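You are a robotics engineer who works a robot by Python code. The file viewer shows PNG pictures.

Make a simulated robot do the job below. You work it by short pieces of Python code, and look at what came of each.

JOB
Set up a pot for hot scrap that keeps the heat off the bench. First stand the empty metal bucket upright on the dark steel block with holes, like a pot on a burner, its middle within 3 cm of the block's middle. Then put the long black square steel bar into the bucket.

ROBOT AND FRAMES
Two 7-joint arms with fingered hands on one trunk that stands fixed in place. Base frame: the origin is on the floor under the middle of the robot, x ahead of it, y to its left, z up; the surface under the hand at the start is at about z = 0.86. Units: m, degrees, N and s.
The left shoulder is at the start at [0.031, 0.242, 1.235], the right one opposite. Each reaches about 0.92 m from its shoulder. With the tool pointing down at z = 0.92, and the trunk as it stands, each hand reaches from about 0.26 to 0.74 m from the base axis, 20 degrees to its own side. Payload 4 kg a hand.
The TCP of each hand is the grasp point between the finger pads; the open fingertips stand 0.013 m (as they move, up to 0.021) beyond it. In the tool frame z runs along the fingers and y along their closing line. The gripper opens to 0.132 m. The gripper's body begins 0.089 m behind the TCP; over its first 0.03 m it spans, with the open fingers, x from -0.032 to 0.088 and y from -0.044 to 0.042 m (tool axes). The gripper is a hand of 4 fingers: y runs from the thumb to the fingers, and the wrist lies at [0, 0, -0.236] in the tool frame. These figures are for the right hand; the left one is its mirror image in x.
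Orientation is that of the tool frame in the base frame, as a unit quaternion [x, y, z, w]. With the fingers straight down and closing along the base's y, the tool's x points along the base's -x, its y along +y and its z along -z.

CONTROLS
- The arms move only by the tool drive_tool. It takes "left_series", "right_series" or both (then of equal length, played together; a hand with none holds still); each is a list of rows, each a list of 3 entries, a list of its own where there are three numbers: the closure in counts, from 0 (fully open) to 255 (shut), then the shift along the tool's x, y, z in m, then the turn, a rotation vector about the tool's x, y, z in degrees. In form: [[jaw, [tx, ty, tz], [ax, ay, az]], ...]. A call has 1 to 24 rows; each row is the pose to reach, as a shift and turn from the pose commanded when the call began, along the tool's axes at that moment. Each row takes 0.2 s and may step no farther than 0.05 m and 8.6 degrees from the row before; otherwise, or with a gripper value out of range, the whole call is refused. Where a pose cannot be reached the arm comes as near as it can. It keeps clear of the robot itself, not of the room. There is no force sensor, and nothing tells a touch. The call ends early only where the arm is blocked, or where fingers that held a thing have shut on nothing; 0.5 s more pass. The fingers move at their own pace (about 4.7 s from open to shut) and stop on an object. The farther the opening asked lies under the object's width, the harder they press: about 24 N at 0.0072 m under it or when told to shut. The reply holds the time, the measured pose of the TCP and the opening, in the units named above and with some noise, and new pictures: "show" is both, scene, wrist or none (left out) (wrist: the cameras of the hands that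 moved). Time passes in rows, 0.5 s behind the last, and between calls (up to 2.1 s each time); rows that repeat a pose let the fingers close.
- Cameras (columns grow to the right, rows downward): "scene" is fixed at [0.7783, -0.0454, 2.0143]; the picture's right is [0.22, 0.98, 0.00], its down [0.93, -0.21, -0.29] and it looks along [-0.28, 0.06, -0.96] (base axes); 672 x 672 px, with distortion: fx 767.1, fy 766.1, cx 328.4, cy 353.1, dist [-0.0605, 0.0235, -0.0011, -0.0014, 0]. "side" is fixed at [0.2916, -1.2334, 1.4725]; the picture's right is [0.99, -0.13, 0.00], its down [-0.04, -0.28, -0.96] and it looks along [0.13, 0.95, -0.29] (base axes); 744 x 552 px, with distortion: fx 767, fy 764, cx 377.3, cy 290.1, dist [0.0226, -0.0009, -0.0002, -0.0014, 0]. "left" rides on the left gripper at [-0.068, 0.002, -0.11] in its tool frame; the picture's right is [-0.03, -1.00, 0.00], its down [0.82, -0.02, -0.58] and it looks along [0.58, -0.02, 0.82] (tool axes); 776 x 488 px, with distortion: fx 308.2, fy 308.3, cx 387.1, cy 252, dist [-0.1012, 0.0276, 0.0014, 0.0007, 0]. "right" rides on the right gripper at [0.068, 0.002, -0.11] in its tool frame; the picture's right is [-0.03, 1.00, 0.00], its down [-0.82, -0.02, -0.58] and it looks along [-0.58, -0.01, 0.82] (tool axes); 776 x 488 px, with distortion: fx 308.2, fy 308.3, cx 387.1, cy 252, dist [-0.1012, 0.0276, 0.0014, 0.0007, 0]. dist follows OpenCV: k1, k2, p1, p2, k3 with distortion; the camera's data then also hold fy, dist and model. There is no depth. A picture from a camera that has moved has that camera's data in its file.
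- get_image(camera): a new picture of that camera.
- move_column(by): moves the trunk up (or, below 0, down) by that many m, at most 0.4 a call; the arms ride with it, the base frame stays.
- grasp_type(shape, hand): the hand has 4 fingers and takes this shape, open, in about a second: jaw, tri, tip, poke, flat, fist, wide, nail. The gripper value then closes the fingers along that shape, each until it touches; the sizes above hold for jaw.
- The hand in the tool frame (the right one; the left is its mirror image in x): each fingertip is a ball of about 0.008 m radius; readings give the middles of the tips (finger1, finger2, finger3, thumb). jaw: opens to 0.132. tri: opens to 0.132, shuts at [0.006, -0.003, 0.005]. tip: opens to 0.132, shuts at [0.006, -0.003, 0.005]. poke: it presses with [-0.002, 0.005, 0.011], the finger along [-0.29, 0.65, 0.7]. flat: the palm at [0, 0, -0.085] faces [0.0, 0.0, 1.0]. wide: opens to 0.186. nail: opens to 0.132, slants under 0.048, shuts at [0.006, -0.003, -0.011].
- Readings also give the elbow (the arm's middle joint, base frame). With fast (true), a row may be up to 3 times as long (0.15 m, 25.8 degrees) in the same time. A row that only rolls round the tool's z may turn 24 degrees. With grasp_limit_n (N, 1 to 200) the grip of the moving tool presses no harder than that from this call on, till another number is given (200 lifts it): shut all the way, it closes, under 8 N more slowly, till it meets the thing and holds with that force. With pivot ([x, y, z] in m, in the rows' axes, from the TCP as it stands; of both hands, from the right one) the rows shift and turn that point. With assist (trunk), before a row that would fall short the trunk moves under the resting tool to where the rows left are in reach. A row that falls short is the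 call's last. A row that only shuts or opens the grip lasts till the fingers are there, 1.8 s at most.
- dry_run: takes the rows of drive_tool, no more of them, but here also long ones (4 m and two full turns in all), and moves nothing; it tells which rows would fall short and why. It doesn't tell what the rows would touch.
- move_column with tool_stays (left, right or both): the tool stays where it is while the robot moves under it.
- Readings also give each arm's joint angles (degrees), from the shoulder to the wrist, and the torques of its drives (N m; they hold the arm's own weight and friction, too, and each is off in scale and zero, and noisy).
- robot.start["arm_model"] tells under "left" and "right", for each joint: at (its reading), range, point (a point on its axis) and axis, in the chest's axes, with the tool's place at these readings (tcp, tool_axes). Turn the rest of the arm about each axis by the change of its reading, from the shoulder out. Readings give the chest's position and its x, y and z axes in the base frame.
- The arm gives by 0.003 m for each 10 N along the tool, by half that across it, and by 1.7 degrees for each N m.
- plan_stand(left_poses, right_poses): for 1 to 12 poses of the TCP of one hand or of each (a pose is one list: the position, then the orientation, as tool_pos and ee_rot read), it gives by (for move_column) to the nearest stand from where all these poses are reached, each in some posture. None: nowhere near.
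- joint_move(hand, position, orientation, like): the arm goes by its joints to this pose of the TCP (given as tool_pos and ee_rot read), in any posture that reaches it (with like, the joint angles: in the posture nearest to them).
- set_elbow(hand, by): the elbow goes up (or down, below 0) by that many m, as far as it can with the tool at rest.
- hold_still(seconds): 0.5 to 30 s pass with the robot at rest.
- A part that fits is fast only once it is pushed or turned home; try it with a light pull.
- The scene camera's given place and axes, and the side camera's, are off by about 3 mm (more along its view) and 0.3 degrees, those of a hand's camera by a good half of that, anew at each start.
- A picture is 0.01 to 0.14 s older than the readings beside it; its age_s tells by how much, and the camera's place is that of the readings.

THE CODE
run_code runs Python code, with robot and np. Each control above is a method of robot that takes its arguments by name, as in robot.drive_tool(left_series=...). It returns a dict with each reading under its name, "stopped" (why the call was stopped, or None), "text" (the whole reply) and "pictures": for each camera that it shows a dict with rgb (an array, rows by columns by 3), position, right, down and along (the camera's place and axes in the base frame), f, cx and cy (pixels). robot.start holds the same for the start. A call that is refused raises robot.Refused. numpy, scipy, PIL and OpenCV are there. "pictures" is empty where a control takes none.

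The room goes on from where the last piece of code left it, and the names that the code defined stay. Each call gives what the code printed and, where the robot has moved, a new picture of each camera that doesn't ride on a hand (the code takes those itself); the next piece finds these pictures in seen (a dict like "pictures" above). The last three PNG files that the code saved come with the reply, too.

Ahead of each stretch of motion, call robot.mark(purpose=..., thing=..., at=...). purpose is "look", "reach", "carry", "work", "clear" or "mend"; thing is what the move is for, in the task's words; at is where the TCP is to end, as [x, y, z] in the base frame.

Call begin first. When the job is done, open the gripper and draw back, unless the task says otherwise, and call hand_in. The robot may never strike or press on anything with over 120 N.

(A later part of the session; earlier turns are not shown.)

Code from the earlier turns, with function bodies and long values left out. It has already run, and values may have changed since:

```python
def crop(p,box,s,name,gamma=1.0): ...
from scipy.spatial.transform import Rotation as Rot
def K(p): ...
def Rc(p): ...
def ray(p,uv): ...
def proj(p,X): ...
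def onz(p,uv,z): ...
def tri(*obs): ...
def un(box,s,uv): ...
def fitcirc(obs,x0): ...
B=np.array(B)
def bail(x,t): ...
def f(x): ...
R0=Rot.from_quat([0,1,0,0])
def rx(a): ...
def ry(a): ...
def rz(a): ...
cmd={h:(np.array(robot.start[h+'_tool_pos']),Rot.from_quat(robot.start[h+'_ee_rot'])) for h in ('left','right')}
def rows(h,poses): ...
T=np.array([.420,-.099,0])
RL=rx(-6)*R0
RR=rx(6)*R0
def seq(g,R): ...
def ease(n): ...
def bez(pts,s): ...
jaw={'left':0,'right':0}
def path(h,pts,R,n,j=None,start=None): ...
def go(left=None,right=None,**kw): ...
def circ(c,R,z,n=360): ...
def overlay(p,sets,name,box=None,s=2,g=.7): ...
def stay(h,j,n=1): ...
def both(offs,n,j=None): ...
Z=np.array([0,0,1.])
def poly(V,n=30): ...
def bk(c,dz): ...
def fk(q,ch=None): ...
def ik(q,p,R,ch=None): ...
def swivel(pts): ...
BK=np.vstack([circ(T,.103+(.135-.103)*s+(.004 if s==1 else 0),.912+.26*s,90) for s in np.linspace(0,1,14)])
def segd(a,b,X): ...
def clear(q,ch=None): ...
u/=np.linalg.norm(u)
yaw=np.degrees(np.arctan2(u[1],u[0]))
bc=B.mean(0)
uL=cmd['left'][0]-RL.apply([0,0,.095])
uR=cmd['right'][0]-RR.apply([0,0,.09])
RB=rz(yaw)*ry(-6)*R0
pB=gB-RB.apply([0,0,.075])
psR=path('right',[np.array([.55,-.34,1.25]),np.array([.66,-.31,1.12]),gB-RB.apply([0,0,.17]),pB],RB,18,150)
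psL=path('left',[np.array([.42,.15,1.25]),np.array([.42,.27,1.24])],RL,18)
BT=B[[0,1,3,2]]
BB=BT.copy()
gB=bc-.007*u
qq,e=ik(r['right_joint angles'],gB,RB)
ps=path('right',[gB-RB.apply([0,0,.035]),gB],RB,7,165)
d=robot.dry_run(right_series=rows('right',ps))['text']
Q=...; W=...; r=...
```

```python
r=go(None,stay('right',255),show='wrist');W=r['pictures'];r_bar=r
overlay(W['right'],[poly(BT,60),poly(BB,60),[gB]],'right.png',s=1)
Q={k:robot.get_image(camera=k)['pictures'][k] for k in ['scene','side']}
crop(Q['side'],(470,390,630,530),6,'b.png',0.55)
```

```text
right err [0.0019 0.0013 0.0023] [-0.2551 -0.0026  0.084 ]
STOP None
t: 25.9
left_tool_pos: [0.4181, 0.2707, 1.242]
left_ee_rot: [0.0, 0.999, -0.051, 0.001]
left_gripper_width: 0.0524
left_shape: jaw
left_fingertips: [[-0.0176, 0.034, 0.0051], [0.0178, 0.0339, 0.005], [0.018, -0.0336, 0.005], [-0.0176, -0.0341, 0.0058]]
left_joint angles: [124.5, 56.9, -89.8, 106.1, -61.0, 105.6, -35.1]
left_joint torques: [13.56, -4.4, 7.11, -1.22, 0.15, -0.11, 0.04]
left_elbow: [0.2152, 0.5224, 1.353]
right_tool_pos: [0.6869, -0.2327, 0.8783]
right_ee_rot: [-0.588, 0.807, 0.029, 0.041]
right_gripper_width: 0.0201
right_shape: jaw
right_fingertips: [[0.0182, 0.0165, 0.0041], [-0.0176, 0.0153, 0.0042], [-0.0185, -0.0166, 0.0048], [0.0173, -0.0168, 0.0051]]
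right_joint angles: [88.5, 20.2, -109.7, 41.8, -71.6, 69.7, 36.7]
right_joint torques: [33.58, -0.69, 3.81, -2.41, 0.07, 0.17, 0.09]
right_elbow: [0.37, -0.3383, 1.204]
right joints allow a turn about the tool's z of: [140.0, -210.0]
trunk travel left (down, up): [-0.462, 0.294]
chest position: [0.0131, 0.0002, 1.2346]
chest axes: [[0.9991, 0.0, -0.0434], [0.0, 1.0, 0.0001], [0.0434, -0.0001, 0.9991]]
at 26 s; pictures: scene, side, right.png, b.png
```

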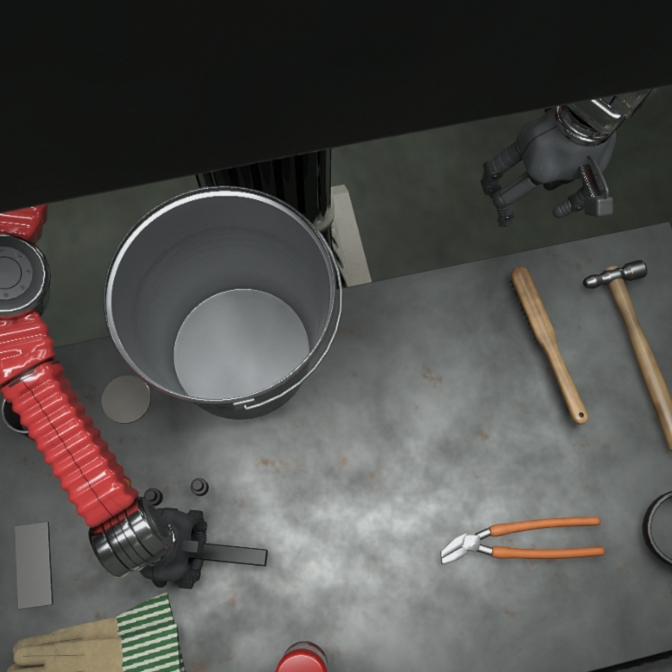

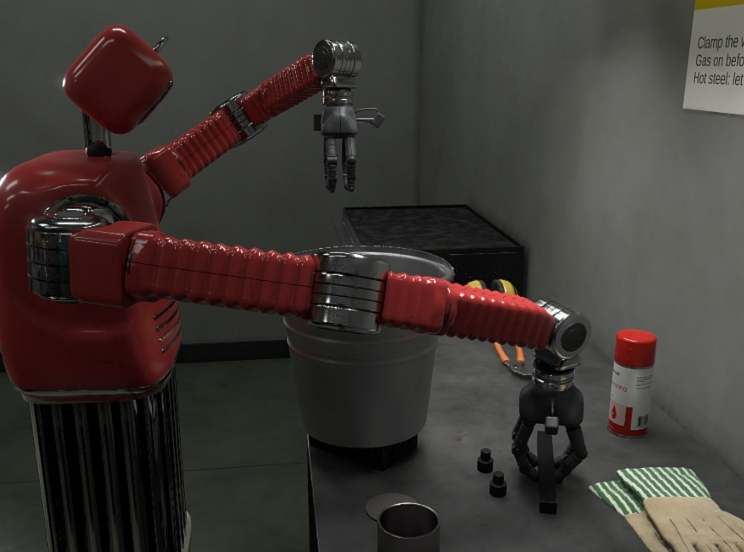

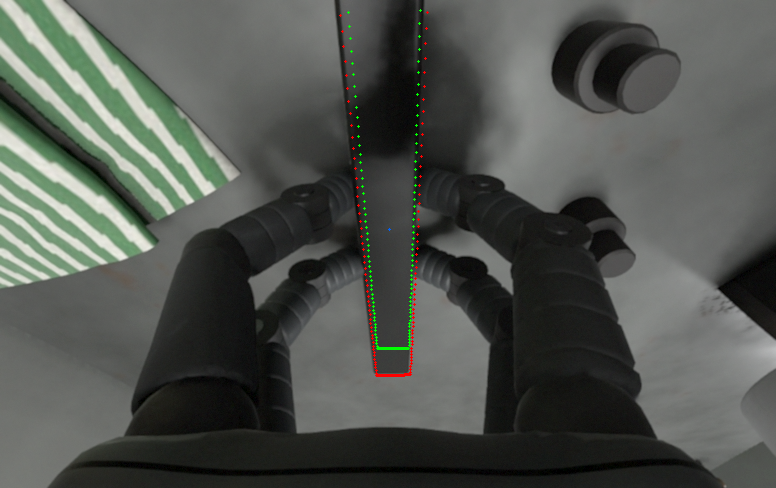

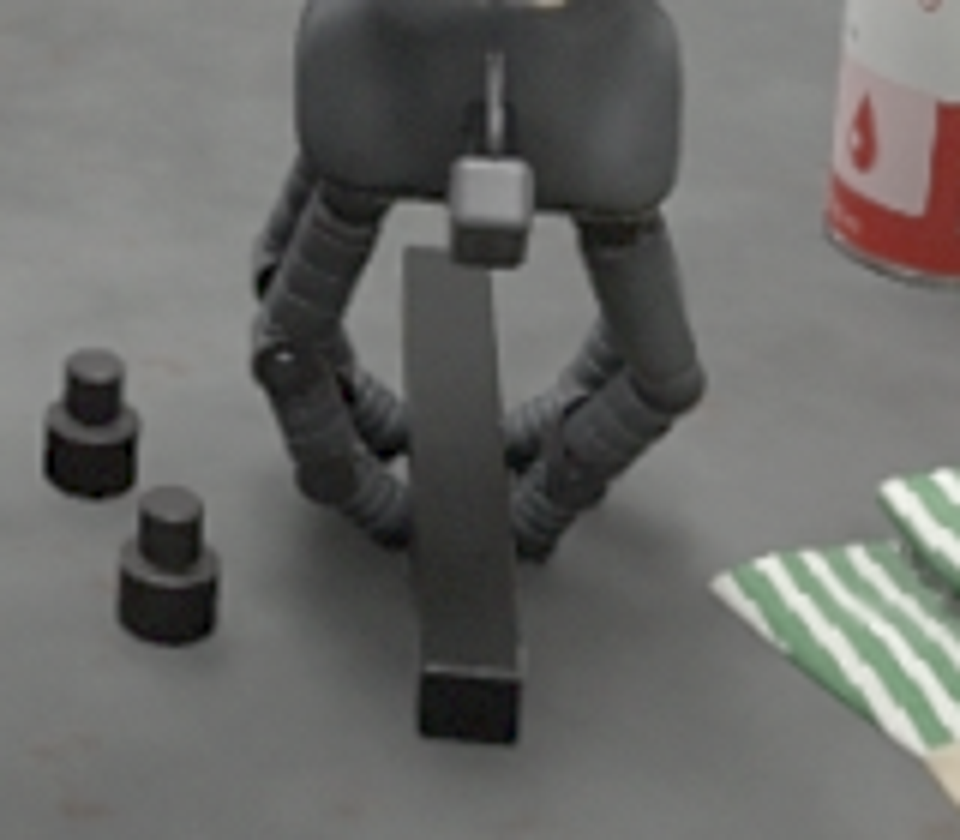

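```python
Rm=Rot.from_quat(r_bar['right_ee_rot']);pm=np.array([.6865,-.2332,.8775])
barT=Rm.inv().apply(np.vstack([BT,BB])-pm);print(barT)
def barW(p,R): return R.apply(barT)+p
FZ=.916
def inb(p,R):
    X=barW(p,R);return np.round(.1015+.1226*(X[:,2]-FZ)-np.linalg.norm(X[:,:2]-T[:2],axis=1),4),round(X[:,2].min()-FZ,4)
def barclear(p,R):
    X=barW(p,R);return round(segd(X[[0,1,4,5]].mean(0),X[[2,3,6,7]].mean(0),BK)[0].min()-.015,3)
RI=rz(yaw)*ry(17)*R0
fB=T-.010*u+Z*.975
print(inb(fB,RI))
robot.mark(purpose='carry',thing='long black square steel bar',at=fB.tolist())
r=go(None,path('right',[gB+.1*Z],RB,8),show='wrist');W=r['pictures']
def meas(r): return np.array(r['right_tool_pos']),Rot.from_quat(r['right_ee_rot'])
X=barW(*meas(r));overlay(W['right'],[poly(X[:4],60),poly(X[4:],60)],'right.png',s=1)
top=fB+Z*(1.22-.975)
ps1=path('right',[np.array([.685,-.235,1.28]),np.array([.60,-.19,1.32]),top+.10*Z,top],RI,22)
ps2=path('right',[fB],RI,12,start=(top,RI))
qq=r['right_joint angles']
for j,p,R in ps1+ps2:
    qq,e=ik(qq,p,R);print(np.round(p,3),np.round(qq),round(e,4),clear(qq),barclear(p,R))
print(robot.dry_run(right_series=rows('right',ps1+ps2[-1:]))['text'])
```

```text
[[ 0.1013  0.0125 -0.0154]
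 [ 0.1014 -0.0099 -0.0156]
 [-0.1141 -0.0102  0.0066]
 [-0.1137  0.0122  0.0068]
 [ 0.1034  0.0126  0.0051]
 [ 0.1035 -0.0098  0.0052]
 [-0.112  -0.0101  0.0269]
 [-0.1117  0.0123  0.0268]]
(array([0.011 , 0.0113, 0.0062, 0.0063, 0.0007, 0.0009, 0.0117, 0.0117]), np.float64(0.0005))
right err [0.0026 0.0011 0.0004] [-0.2538  0.0058 -0.0759]
STOP None
t: 27.8
left_tool_pos: [0.4186, 0.2712, 1.2417]
left_ee_rot: [0.0, 0.999, -0.051, 0.001]
left_gripper_width: 0.0524
left_shape: jaw
left_fingertips: [[-0.0176, 0.034, 0.0051], [0.0178, 0.0339, 0.005], [0.018, -0.0336, 0.005], [-0.0176, -0.0341, 0.0058]]
left_joint angles: [124.5, 57.0, -89.8, 106.1, -61.0, 105.6, -35.1]
left_joint torques: [13.17, -4.67, 6.49, -1.21, 0.08, -0.09, 0.13]
left_elbow: [0.2152, 0.5224, 1.353]
right_tool_pos: [0.6876, -0.2329, 0.9764]
right_ee_rot: [-0.587, 0.808, 0.029, 0.041]
right_gripper_width: 0.0203
right_shape: jaw
right_fingertips: [[0.0175, 0.0162, 0.0054], [-0.0176, 0.0153, 0.0042], [-0.0185, -0.0166, 0.0048], [0.0173, -0.0168, 0.0051]]
right_joint angles: [97.5, 23.0, -108.1, 47.7, -71.0, 77.6, 40.0]
right_joint torques: [40.35, -0.58, 5.62, -4.45, 0.05, -0.09, 0.01]
right_elbow: [0.3664, -0.3543, 1.2525]
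right joints allow a turn about the tool's z of: [140.0, -210.0]
trunk travel left (down, up): [-0.462, 0.294]
chest position: [0.0131, -0.0007, 1.2341]
chest axes: [[0.999, 0.0, -0.0439], [0.0, 1.0, 0.0001], [0.0439, -0.0001, 0.999]]
[ 0.685 -0.234  0.979] [  98.   23. -108.   48.  -71.   78.   40.] 0.0 [0.095 0.089 0.07  0.113 0.096] 0.166
[ 0.685 -0.234  0.989] [  98.   23. -108.   48.  -71.   79.   40.] 0.0 [0.097 0.089 0.073 0.116 0.096] 0.165
[ 0.685 -0.234  1.004] [ 100.   23. -108.   47.  -71.   80.   40.] 0.0 [0.1   0.089 0.079 0.121 0.095] 0.163
[ 0.684 -0.234  1.025] [ 102.   22. -108.   47.  -71.   83.   40.] 0.0 [0.103 0.091 0.088 0.129 0.094] 0.159
[ 0.683 -0.233  1.05 ] [ 104.   21. -108.   46.  -70.   85.   41.] 0.0 [0.108 0.094 0.099 0.141 0.092] 0.155
[ 0.68  -0.232  1.078] [ 106.   20. -108.   45.  -70.   89.   41.] 0.0 [0.113 0.098 0.112 0.157 0.09 ] 0.149
[ 0.676 -0.23   1.109] [ 109.   19. -108.   44.  -70.   92.   41.] 0.0 [0.12  0.106 0.126 0.178 0.085] 0.141
[ 0.67  -0.227  1.143] [ 111.   18. -108.   42.  -70.   96.   41.] 0.0 [0.127 0.116 0.14  0.201 0.078] 0.127
[ 0.66  -0.222  1.177] [ 114.   16. -108.   42.  -69.  100.   41.] 0.0 [0.135 0.129 0.155 0.226 0.067] 0.111
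[ 0.645 -0.215  1.211] [ 118.   16. -108.   43.  -69.  103.   43.] 0.0 [0.145 0.145 0.171 0.25  0.056] 0.098
[ 0.625 -0.205  1.242] [ 121.   16. -107.   46.  -68.  107.   46.] 0.0 [0.157 0.163 0.189 0.273 0.06 ] 0.088
[ 0.599 -0.192  1.266] [ 124.   17. -107.   51.  -67.  109.   50.] 0.0 [0.169 0.182 0.209 0.291 0.076] 0.08
[ 0.568 -0.178  1.283] [ 127.   18. -106.   58.  -65.  111.   56.] 0.0 [0.179 0.2   0.227 0.305 0.091] 0.074
[ 0.537 -0.163  1.291] [ 130.   19. -105.   65.  -62.  112.   62.] 0.0 [0.187 0.214 0.24  0.315 0.098] 0.069
[ 0.505 -0.149  1.292] [ 131.   20. -104.   72.  -60.  112.   68.] 0.0 [0.193 0.225 0.25  0.318 0.099] 0.067
[ 0.477 -0.136  1.288] [ 133.   21. -104.   79.  -57.  111.   74.] 0.0 [0.196 0.233 0.254 0.314 0.094] 0.065
[ 0.453 -0.125  1.278] [ 133.   21. -103.   85.  -55.  110.   79.] 0.0 [0.198 0.237 0.255 0.305 0.09 ] 0.059
[ 0.434 -0.116  1.263] [ 133.   21. -103.   89.  -54.  109.   82.] 0.0 [0.199 0.237 0.251 0.292 0.087] 0.049
[ 0.423 -0.111  1.247] [ 133.   21. -104.   93.  -54.  107.   85.] 0.0 [0.198 0.235 0.245 0.275 0.084] 0.039
[ 0.418 -0.109  1.233] [ 132.   21. -104.   95.  -54.  106.   87.] 0.0 [0.196 0.231 0.238 0.259 0.08 ] 0.032
[ 0.417 -0.109  1.223] [ 132.   21. -105.   96.  -55.  105.   87.] 0.0 [0.194 0.228 0.232 0.249 0.077] 0.03
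[ 0.417 -0.109  1.22 ] [ 131.   21. -105.   96.  -55.  104.   88.] 0.0 [0.194 0.227 0.23  0.246 0.076] 0.029
[ 0.417 -0.109  1.215] [ 131.   21. -105.   97.  -55.  104.   88.] 0.0001 [0.193 0.225 0.227 0.241 0.074] 0.027
[ 0.417 -0.109  1.202] [ 130.   21. -105.   98.  -56.  103.   88.] 0.0 [0.191 0.221 0.219 0.228 0.068] 0.024
[ 0.417 -0.109  1.182] [ 129.   21. -106.  100.  -57.  100.   89.] 0.0 [0.188 0.214 0.207 0.209 0.062] 0.022
[ 0.417 -0.109  1.156] [ 127.   22. -108.  102.  -59.   98.   91.] 0.0 [0.183 0.204 0.191 0.185 0.056] 0.02
[ 0.417 -0.109  1.128] [ 125.   22. -109.  104.  -61.   95.   92.] 0.0 [0.177 0.193 0.166 0.158 0.053] 0.013
[ 0.417 -0.109  1.098] [ 122.   21. -111.  105.  -64.   92.   93.] 0.0 [0.17  0.18  0.138 0.129 0.048] 0.009
[ 0.417 -0.109  1.067] [ 120.   21. -113.  106.  -66.   89.   94.] 0.0 [0.162 0.167 0.112 0.102 0.044] 0.006
[ 0.417 -0.109  1.039] [ 118.   20. -114.  107.  -69.   87.   96.] 0.0 [0.153 0.153 0.089 0.078 0.038] 0.001
[ 0.417 -0.109  1.013] [ 115.   20. -116.  107.  -71.   85.   96.] 0.0 [0.144 0.14  0.072 0.059 0.032] -0.001
[ 0.417 -0.109  0.993] [ 114.   19. -117.  107.  -73.   83.   97.] 0.0 [0.137 0.13  0.06  0.046 0.027] -0.003
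[ 0.417 -0.109  0.98 ] [ 112.   19. -118.  107.  -74.   82.   98.] 0.0 [0.131 0.123 0.054 0.039 0.024] -0.006
[ 0.417 -0.109  0.975] [ 112.   19. -118.  107.  -75.   82.   98.] 0.0001 [0.129 0.121 0.052 0.038 0.023] -0.006
every row is in reach
right fingertips at the last pose, as now bent (base frame): [[0.397, -0.121, 0.977], [0.408, -0.088, 0.967], [0.439, -0.098, 0.967], [0.428, -0.131, 0.977]]
at 28 s; pictures: scene, side, right.png
```

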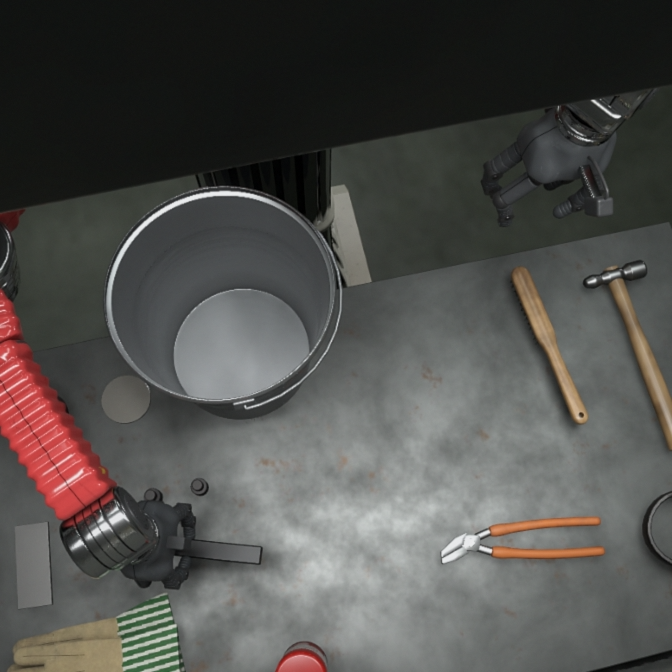

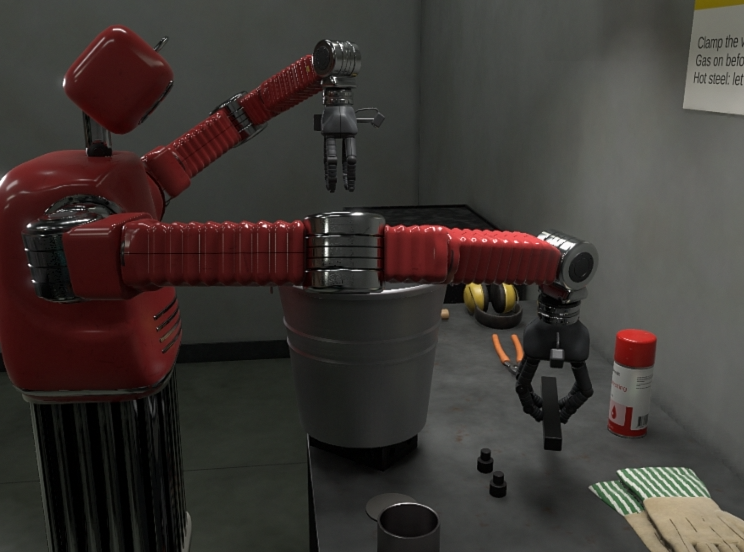

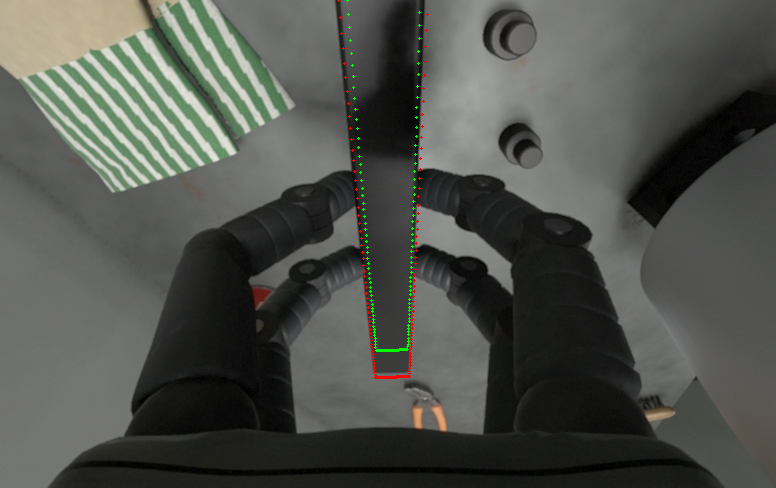

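```python
RI=rz(yaw)*ry(19)*R0
fB=T-.0075*u+Z*.979;print(inb(fB,RI))
top=fB.copy();top[2]=1.21
ps1=path('right',[np.array([.685,-.235,1.27]),np.array([.60,-.19,1.30]),top+.09*Z,top],RI,22)
print(min(barclear(p,R) for j,p,R in ps1))
d=robot.dry_run(right_series=rows('right',ps1+[(255,fB,RI)]))['text'];print(d)
if d.startswith('every'):
    r=go(None,ps1,show='wrist');W=r['pictures']
    Q={k:robot.get_image(camera=k)['pictures'][k] for k in ['scene','side','left']}
    X=barW(*meas(r));S=[poly(X[:4],40),poly(X[4:],40),circ(T,.1015,FZ),circ(T,.137,1.169)]
    overlay(W['right'],S,'right.png')
    overlay(Q['side'],S,'b.png',(260,180,470,330),5)
    overlay(Q['scene'],S,'a.png',(90,150,390,450),3)
```

```text
(array([0.016 , 0.0163, 0.0052, 0.0053, 0.0051, 0.0053, 0.0114, 0.0114]), np.float64(0.0011))
0.024
every row is in reach
right fingertips at the last pose, as now bent (base frame): [[0.398, -0.119, 0.982], [0.408, -0.086, 0.971], [0.44, -0.096, 0.97], [0.429, -0.129, 0.982]]
right err [0.0018 0.0011 0.0007] [ 0.3473 -0.2419  0.0674]
STOP None
t: 32.8
left_tool_pos: [0.4182, 0.2714, 1.2418]
left_ee_rot: [0.0, 0.999, -0.051, 0.002]
left_gripper_width: 0.0524
left_shape: jaw
left_fingertips: [[-0.0176, 0.034, 0.0051], [0.0178, 0.0339, 0.005], [0.018, -0.0336, 0.005], [-0.0176, -0.0341, 0.0058]]
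left_joint angles: [124.7, 56.9, -89.9, 106.0, -61.0, 105.7, -35.1]
left_joint torques: [13.36, -4.29, 6.54, -0.67, 0.18, -0.15, 0.1]
left_elbow: [0.2166, 0.5205, 1.3531]
right_tool_pos: [0.4195, -0.105, 1.2107]
right_ee_rot: [-0.581, 0.798, -0.096, -0.13]
right_gripper_width: 0.0203
right_shape: jaw
right_fingertips: [[0.0172, 0.0157, 0.0033], [-0.0176, 0.0153, 0.0042], [-0.0185, -0.0166, 0.0048], [0.0173, -0.0168, 0.0051]]
right_joint angles: [137.9, 17.0, -114.6, 95.8, -49.7, 98.6, 83.3]
right_joint torques: [27.15, 1.2, 5.79, -8.29, -0.2, 0.61, 0.1]
right_elbow: [0.2832, -0.3206, 1.4708]
right joints allow a turn about the tool's z of: [110.0, -260.0]
trunk travel left (down, up): [-0.462, 0.294]
chest position: [0.0119, 0.0004, 1.2332]
chest axes: [[0.999, 0.0, -0.0437], [0.0, 1.0, 0.0], [0.0437, 0.0, 0.999]]
at 33 s; pictures: scene, side, right.png, b.png, a.png
```

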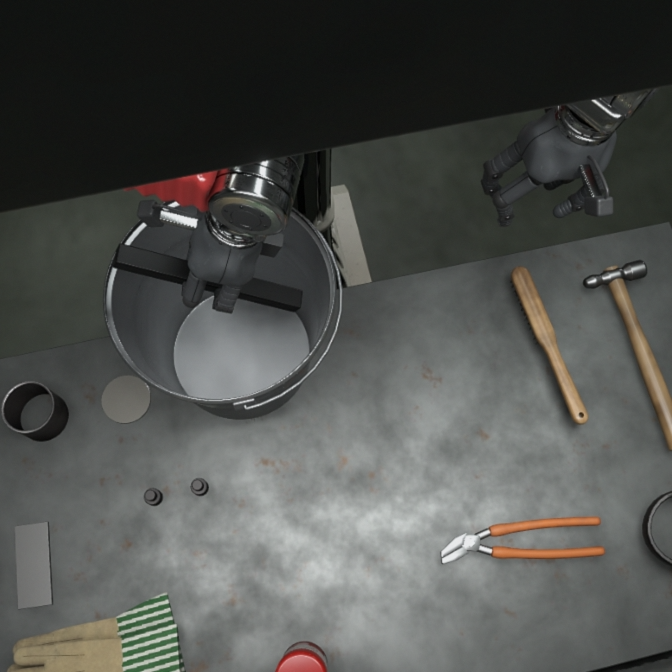

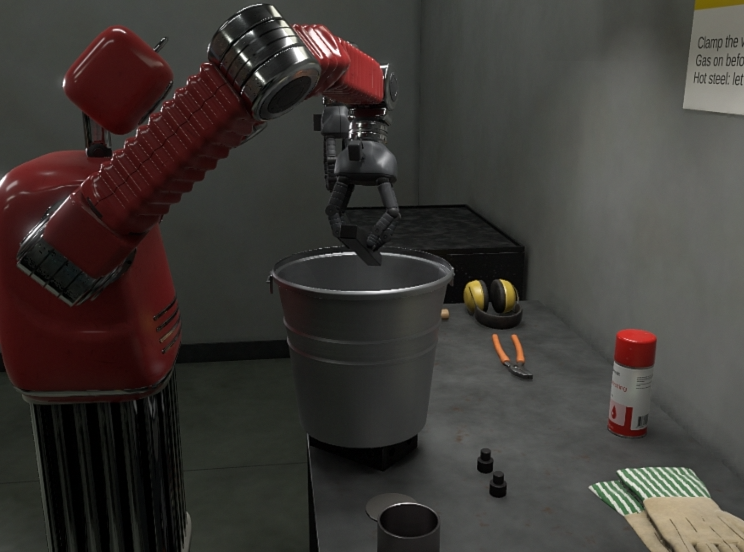

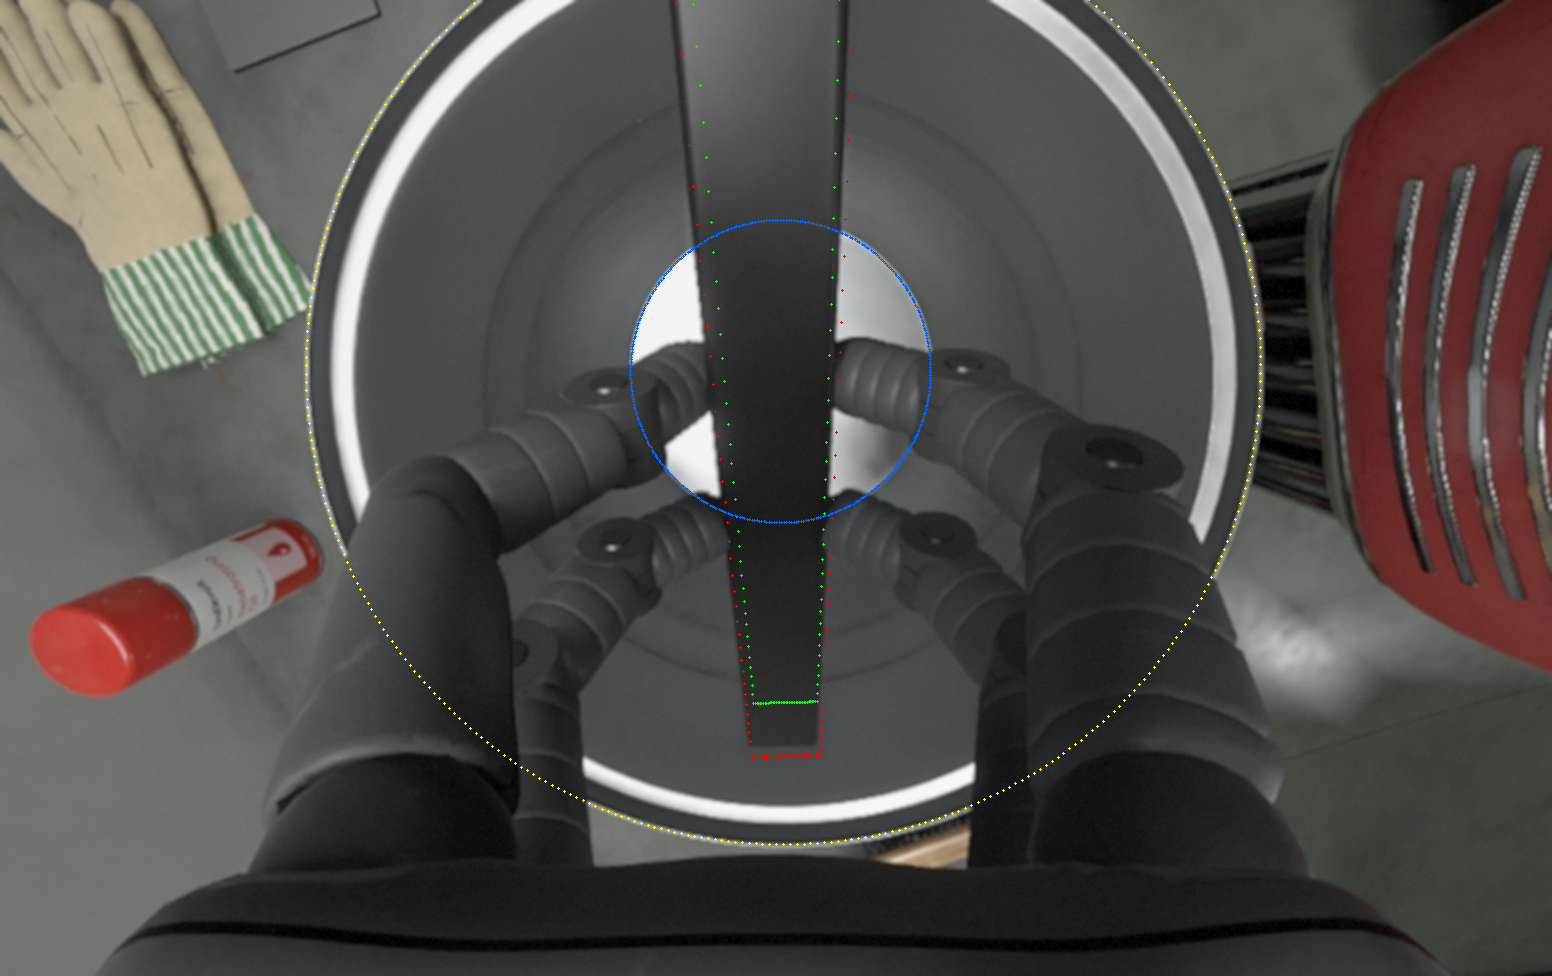

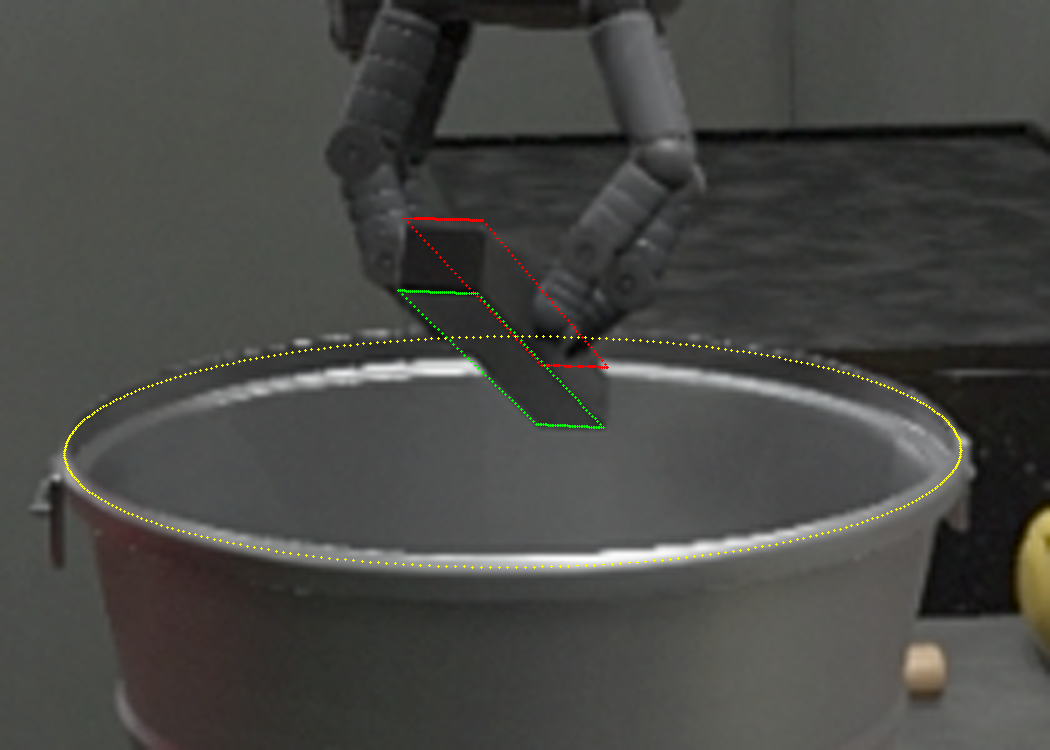

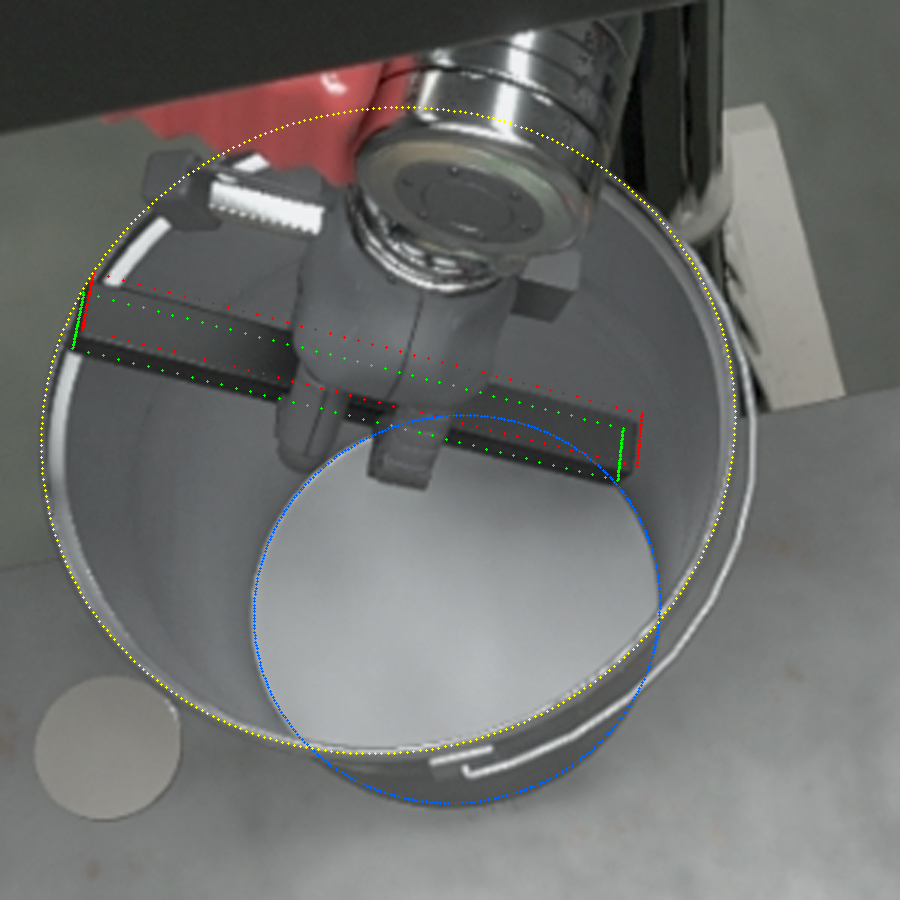

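```python
fB=T-.008*u+Z*.979+np.array([-.001,0,0])
n1=fB+.009*Z
qq=r['right_joint angles']
ps=path('right',[n1],RI,14)
for j,p,R in ps: qq,e=ik(qq,p,R)
print(qq,clear(qq))
r=go(None,ps,show='wrist');W=r['pictures']
def look():
    global Q
    Q={k:robot.get_image(camera=k)['pictures'][k] for k in ['scene','side','left']}
    X=barW(*meas(r));S=[poly(X[:4],40),poly(X[4:],40),circ(T,.1015,FZ),circ(T,.137,1.169)]
    overlay(W['right'],S,'right.png')
    overlay(Q['side'],S,'b.png',(260,180,470,480),3)
    overlay(Q['scene'],S,'a.png',(90,150,390,450),3)
    print(inb(*meas(r)),clear(r['right_joint angles']))
look()
```

```text
[ 120.1109   13.2271 -126.5011  105.752   -66.1962   75.7615   94.2264] [0.146 0.149 0.048 0.036 0.018]
right err [0.0002 0.0005 0.0024] [ 0.1949 -0.0967 -0.2041]
STOP None
t: 35.9
left_tool_pos: [0.4183, 0.2713, 1.2418]
left_ee_rot: [0.0, 0.999, -0.051, 0.002]
left_gripper_width: 0.0524
left_shape: jaw
left_fingertips: [[-0.0176, 0.034, 0.0051], [0.0178, 0.0339, 0.005], [0.018, -0.0336, 0.005], [-0.0176, -0.0341, 0.0058]]
left_joint angles: [124.7, 56.9, -89.9, 105.9, -60.9, 105.7, -35.1]
left_joint torques: [13.19, -4.75, 6.62, -1.44, 0.03, -0.08, 0.07]
left_elbow: [0.2166, 0.5205, 1.3531]
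right_tool_pos: [0.4167, -0.1061, 0.9904]
right_ee_rot: [-0.579, 0.799, -0.096, -0.132]
right_gripper_width: 0.0203
right_shape: jaw
right_fingertips: [[0.0172, 0.0157, 0.0033], [-0.0176, 0.0153, 0.0042], [-0.0185, -0.0166, 0.0048], [0.0173, -0.0168, 0.0051]]
right_joint angles: [120.9, 13.0, -126.7, 105.9, -65.5, 75.4, 94.2]
right_joint torques: [28.82, 0.55, 5.62, -4.58, -0.1, 0.61, 0.08]
right_elbow: [0.3478, -0.295, 1.3828]
right joints allow a turn about the tool's z of: [90.0, -270.0]
trunk travel left (down, up): [-0.462, 0.294]
chest position: [0.012, 0.0003, 1.2328]
chest axes: [[0.999, 0.0, -0.044], [0.0, 1.0, 0.0001], [0.044, 0.0, 0.999]]
(array([0.0168, 0.0173, 0.0068, 0.0068, 0.0059, 0.0063, 0.013 , 0.0128]), np.float64(0.0129)) [0.148 0.153 0.049 0.038 0.018]
at 36 s; pictures: scene, side, right.png, b.png, a.png
```

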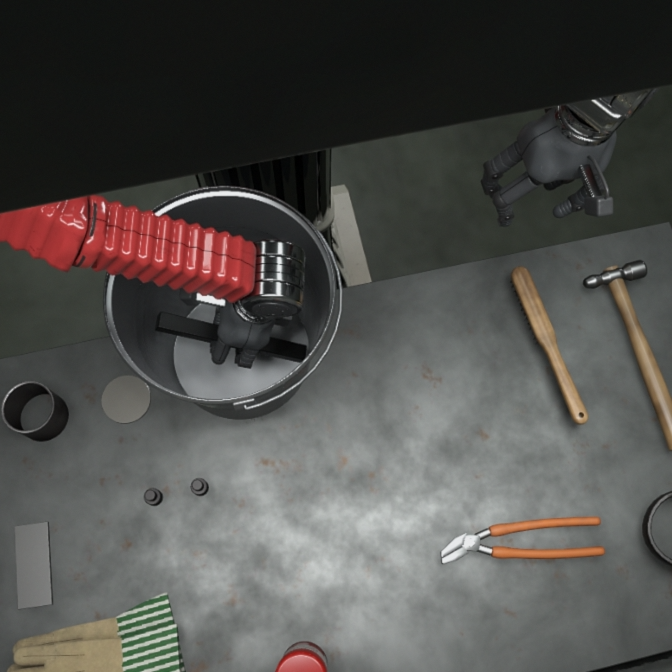

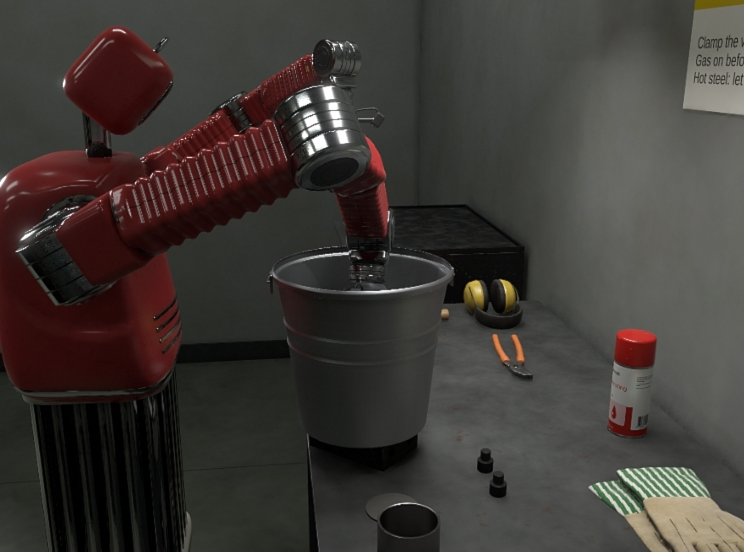

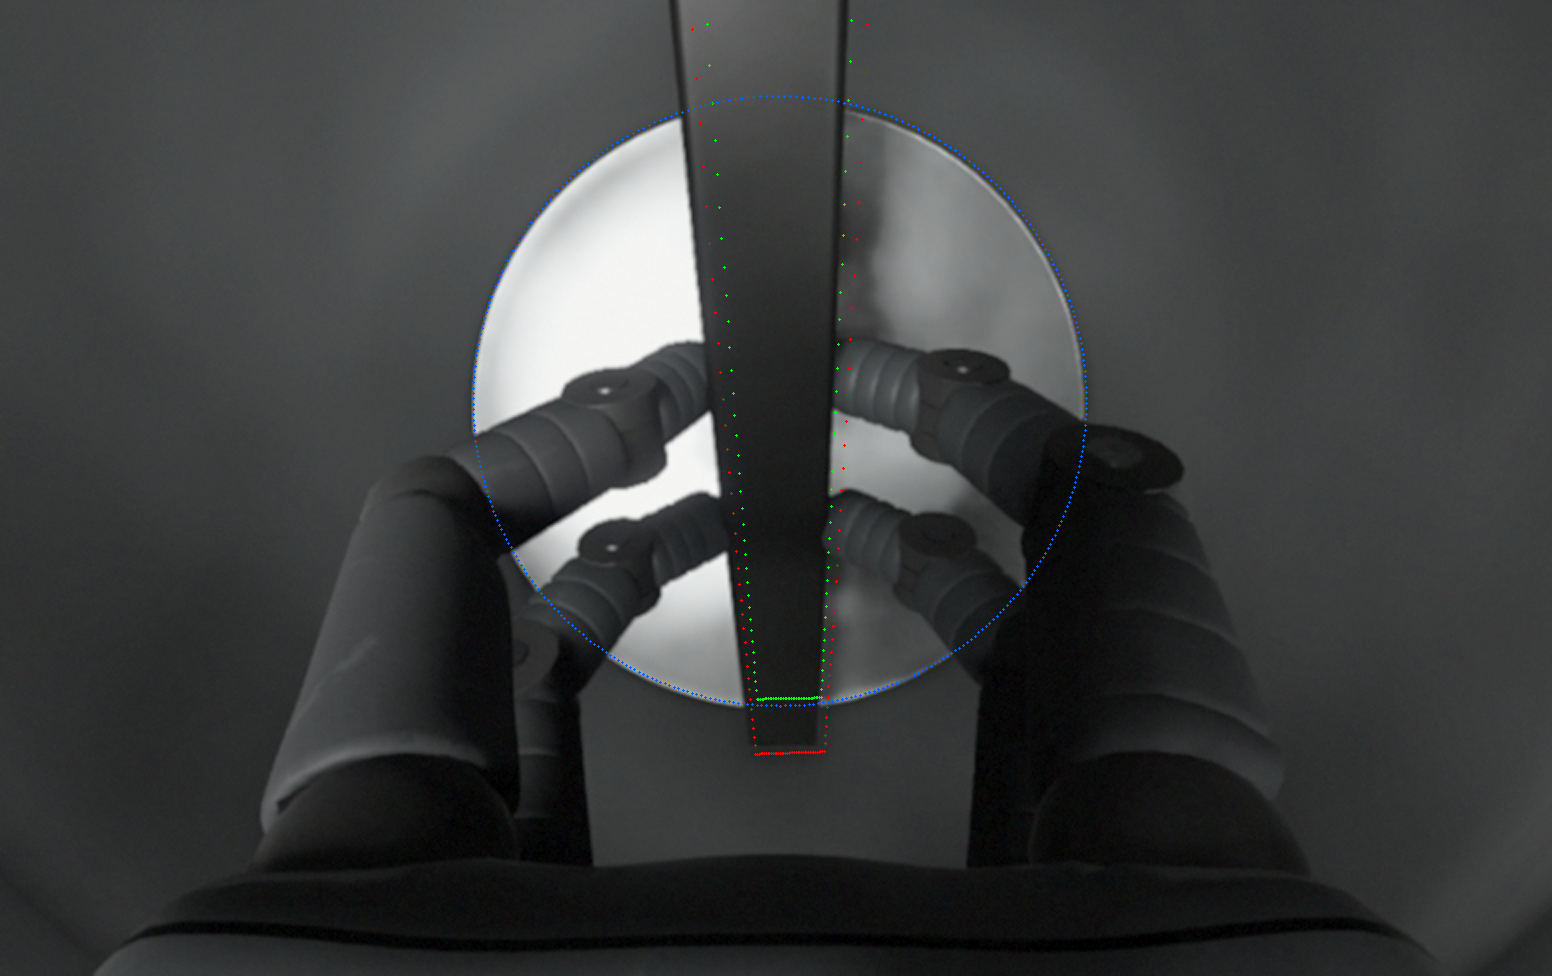

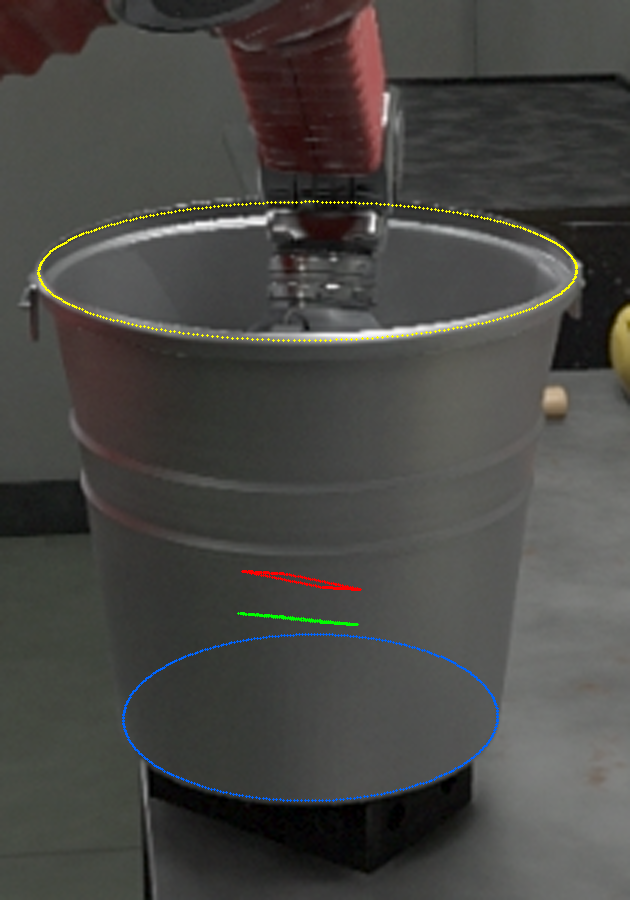

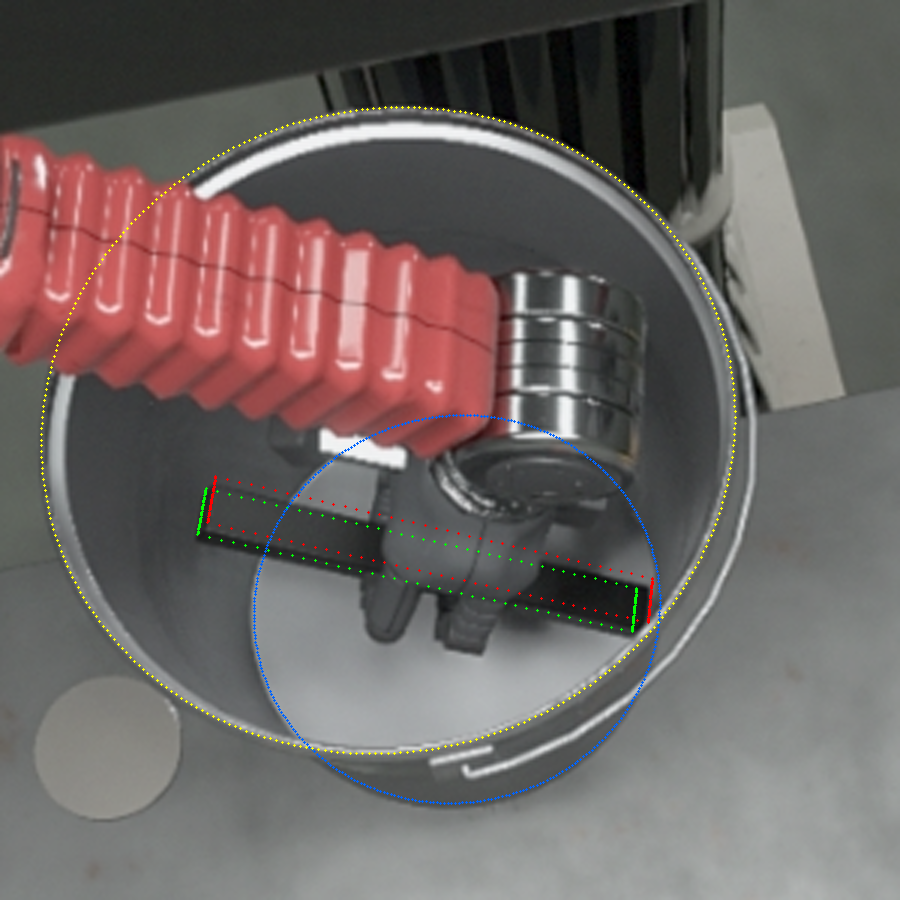

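```python
RF=rz(yaw)*ry(15.5)*R0
fF=T-.0075*u+Z*.970
print(inb(fF+.002*Z,RF))
r=go(None,path('right',[fF],RF,6),show='wrist');W=r['pictures']
look()
```

```text
(array([0.0117, 0.012 , 0.0027, 0.0028, 0.0019, 0.0021, 0.0077, 0.0077]), np.float64(0.0002))
right err [0.0008 0.0007 0.0038] [-0.4178 -0.1842 -0.1842]
STOP None
t: 37.4
left_tool_pos: [0.4183, 0.2716, 1.2422]
left_ee_rot: [0.0, 0.999, -0.051, 0.002]
left_gripper_width: 0.0524
left_shape: jaw
left_fingertips: [[-0.0176, 0.034, 0.0051], [0.0178, 0.0339, 0.005], [0.018, -0.0336, 0.005], [-0.0176, -0.0341, 0.0058]]
left_joint angles: [124.7, 56.9, -89.9, 106.0, -61.0, 105.7, -35.1]
left_joint torques: [12.61, -3.89, 6.64, -1.61, 0.04, -0.29, 0.03]
left_elbow: [0.2166, 0.5205, 1.3531]
right_tool_pos: [0.4185, -0.1054, 0.9738]
right_ee_rot: [-0.581, 0.802, -0.083, -0.11]
right_gripper_width: 0.0206
right_shape: jaw
right_fingertips: [[0.0172, 0.0157, 0.0033], [-0.0176, 0.0153, 0.0042], [-0.0185, -0.0166, 0.0048], [0.0173, -0.0168, 0.0051]]
right_joint angles: [119.7, 14.6, -127.3, 107.3, -68.2, 71.8, 95.1]
right_joint torques: [23.97, 0.07, 4.26, -3.82, -0.31, -0.26, 0.03]
right_elbow: [0.348, -0.309, 1.3802]
right joints allow a turn about the tool's z of: [90.0, -270.0]
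trunk travel left (down, up): [-0.462, 0.294]
chest position: [0.0106, -0.0005, 1.2333]
chest axes: [[0.9991, 0.0, -0.0431], [0.0, 1.0, 0.0], [0.0431, 0.0, 0.9991]]
(array([0.0132, 0.0135, 0.002 , 0.0023, 0.0033, 0.0035, 0.0072, 0.0074]), np.float64(0.0014)) [0.147 0.15  0.054 0.041 0.024]
at 37 s; pictures: scene, side, right.png, b.png, a.png
```

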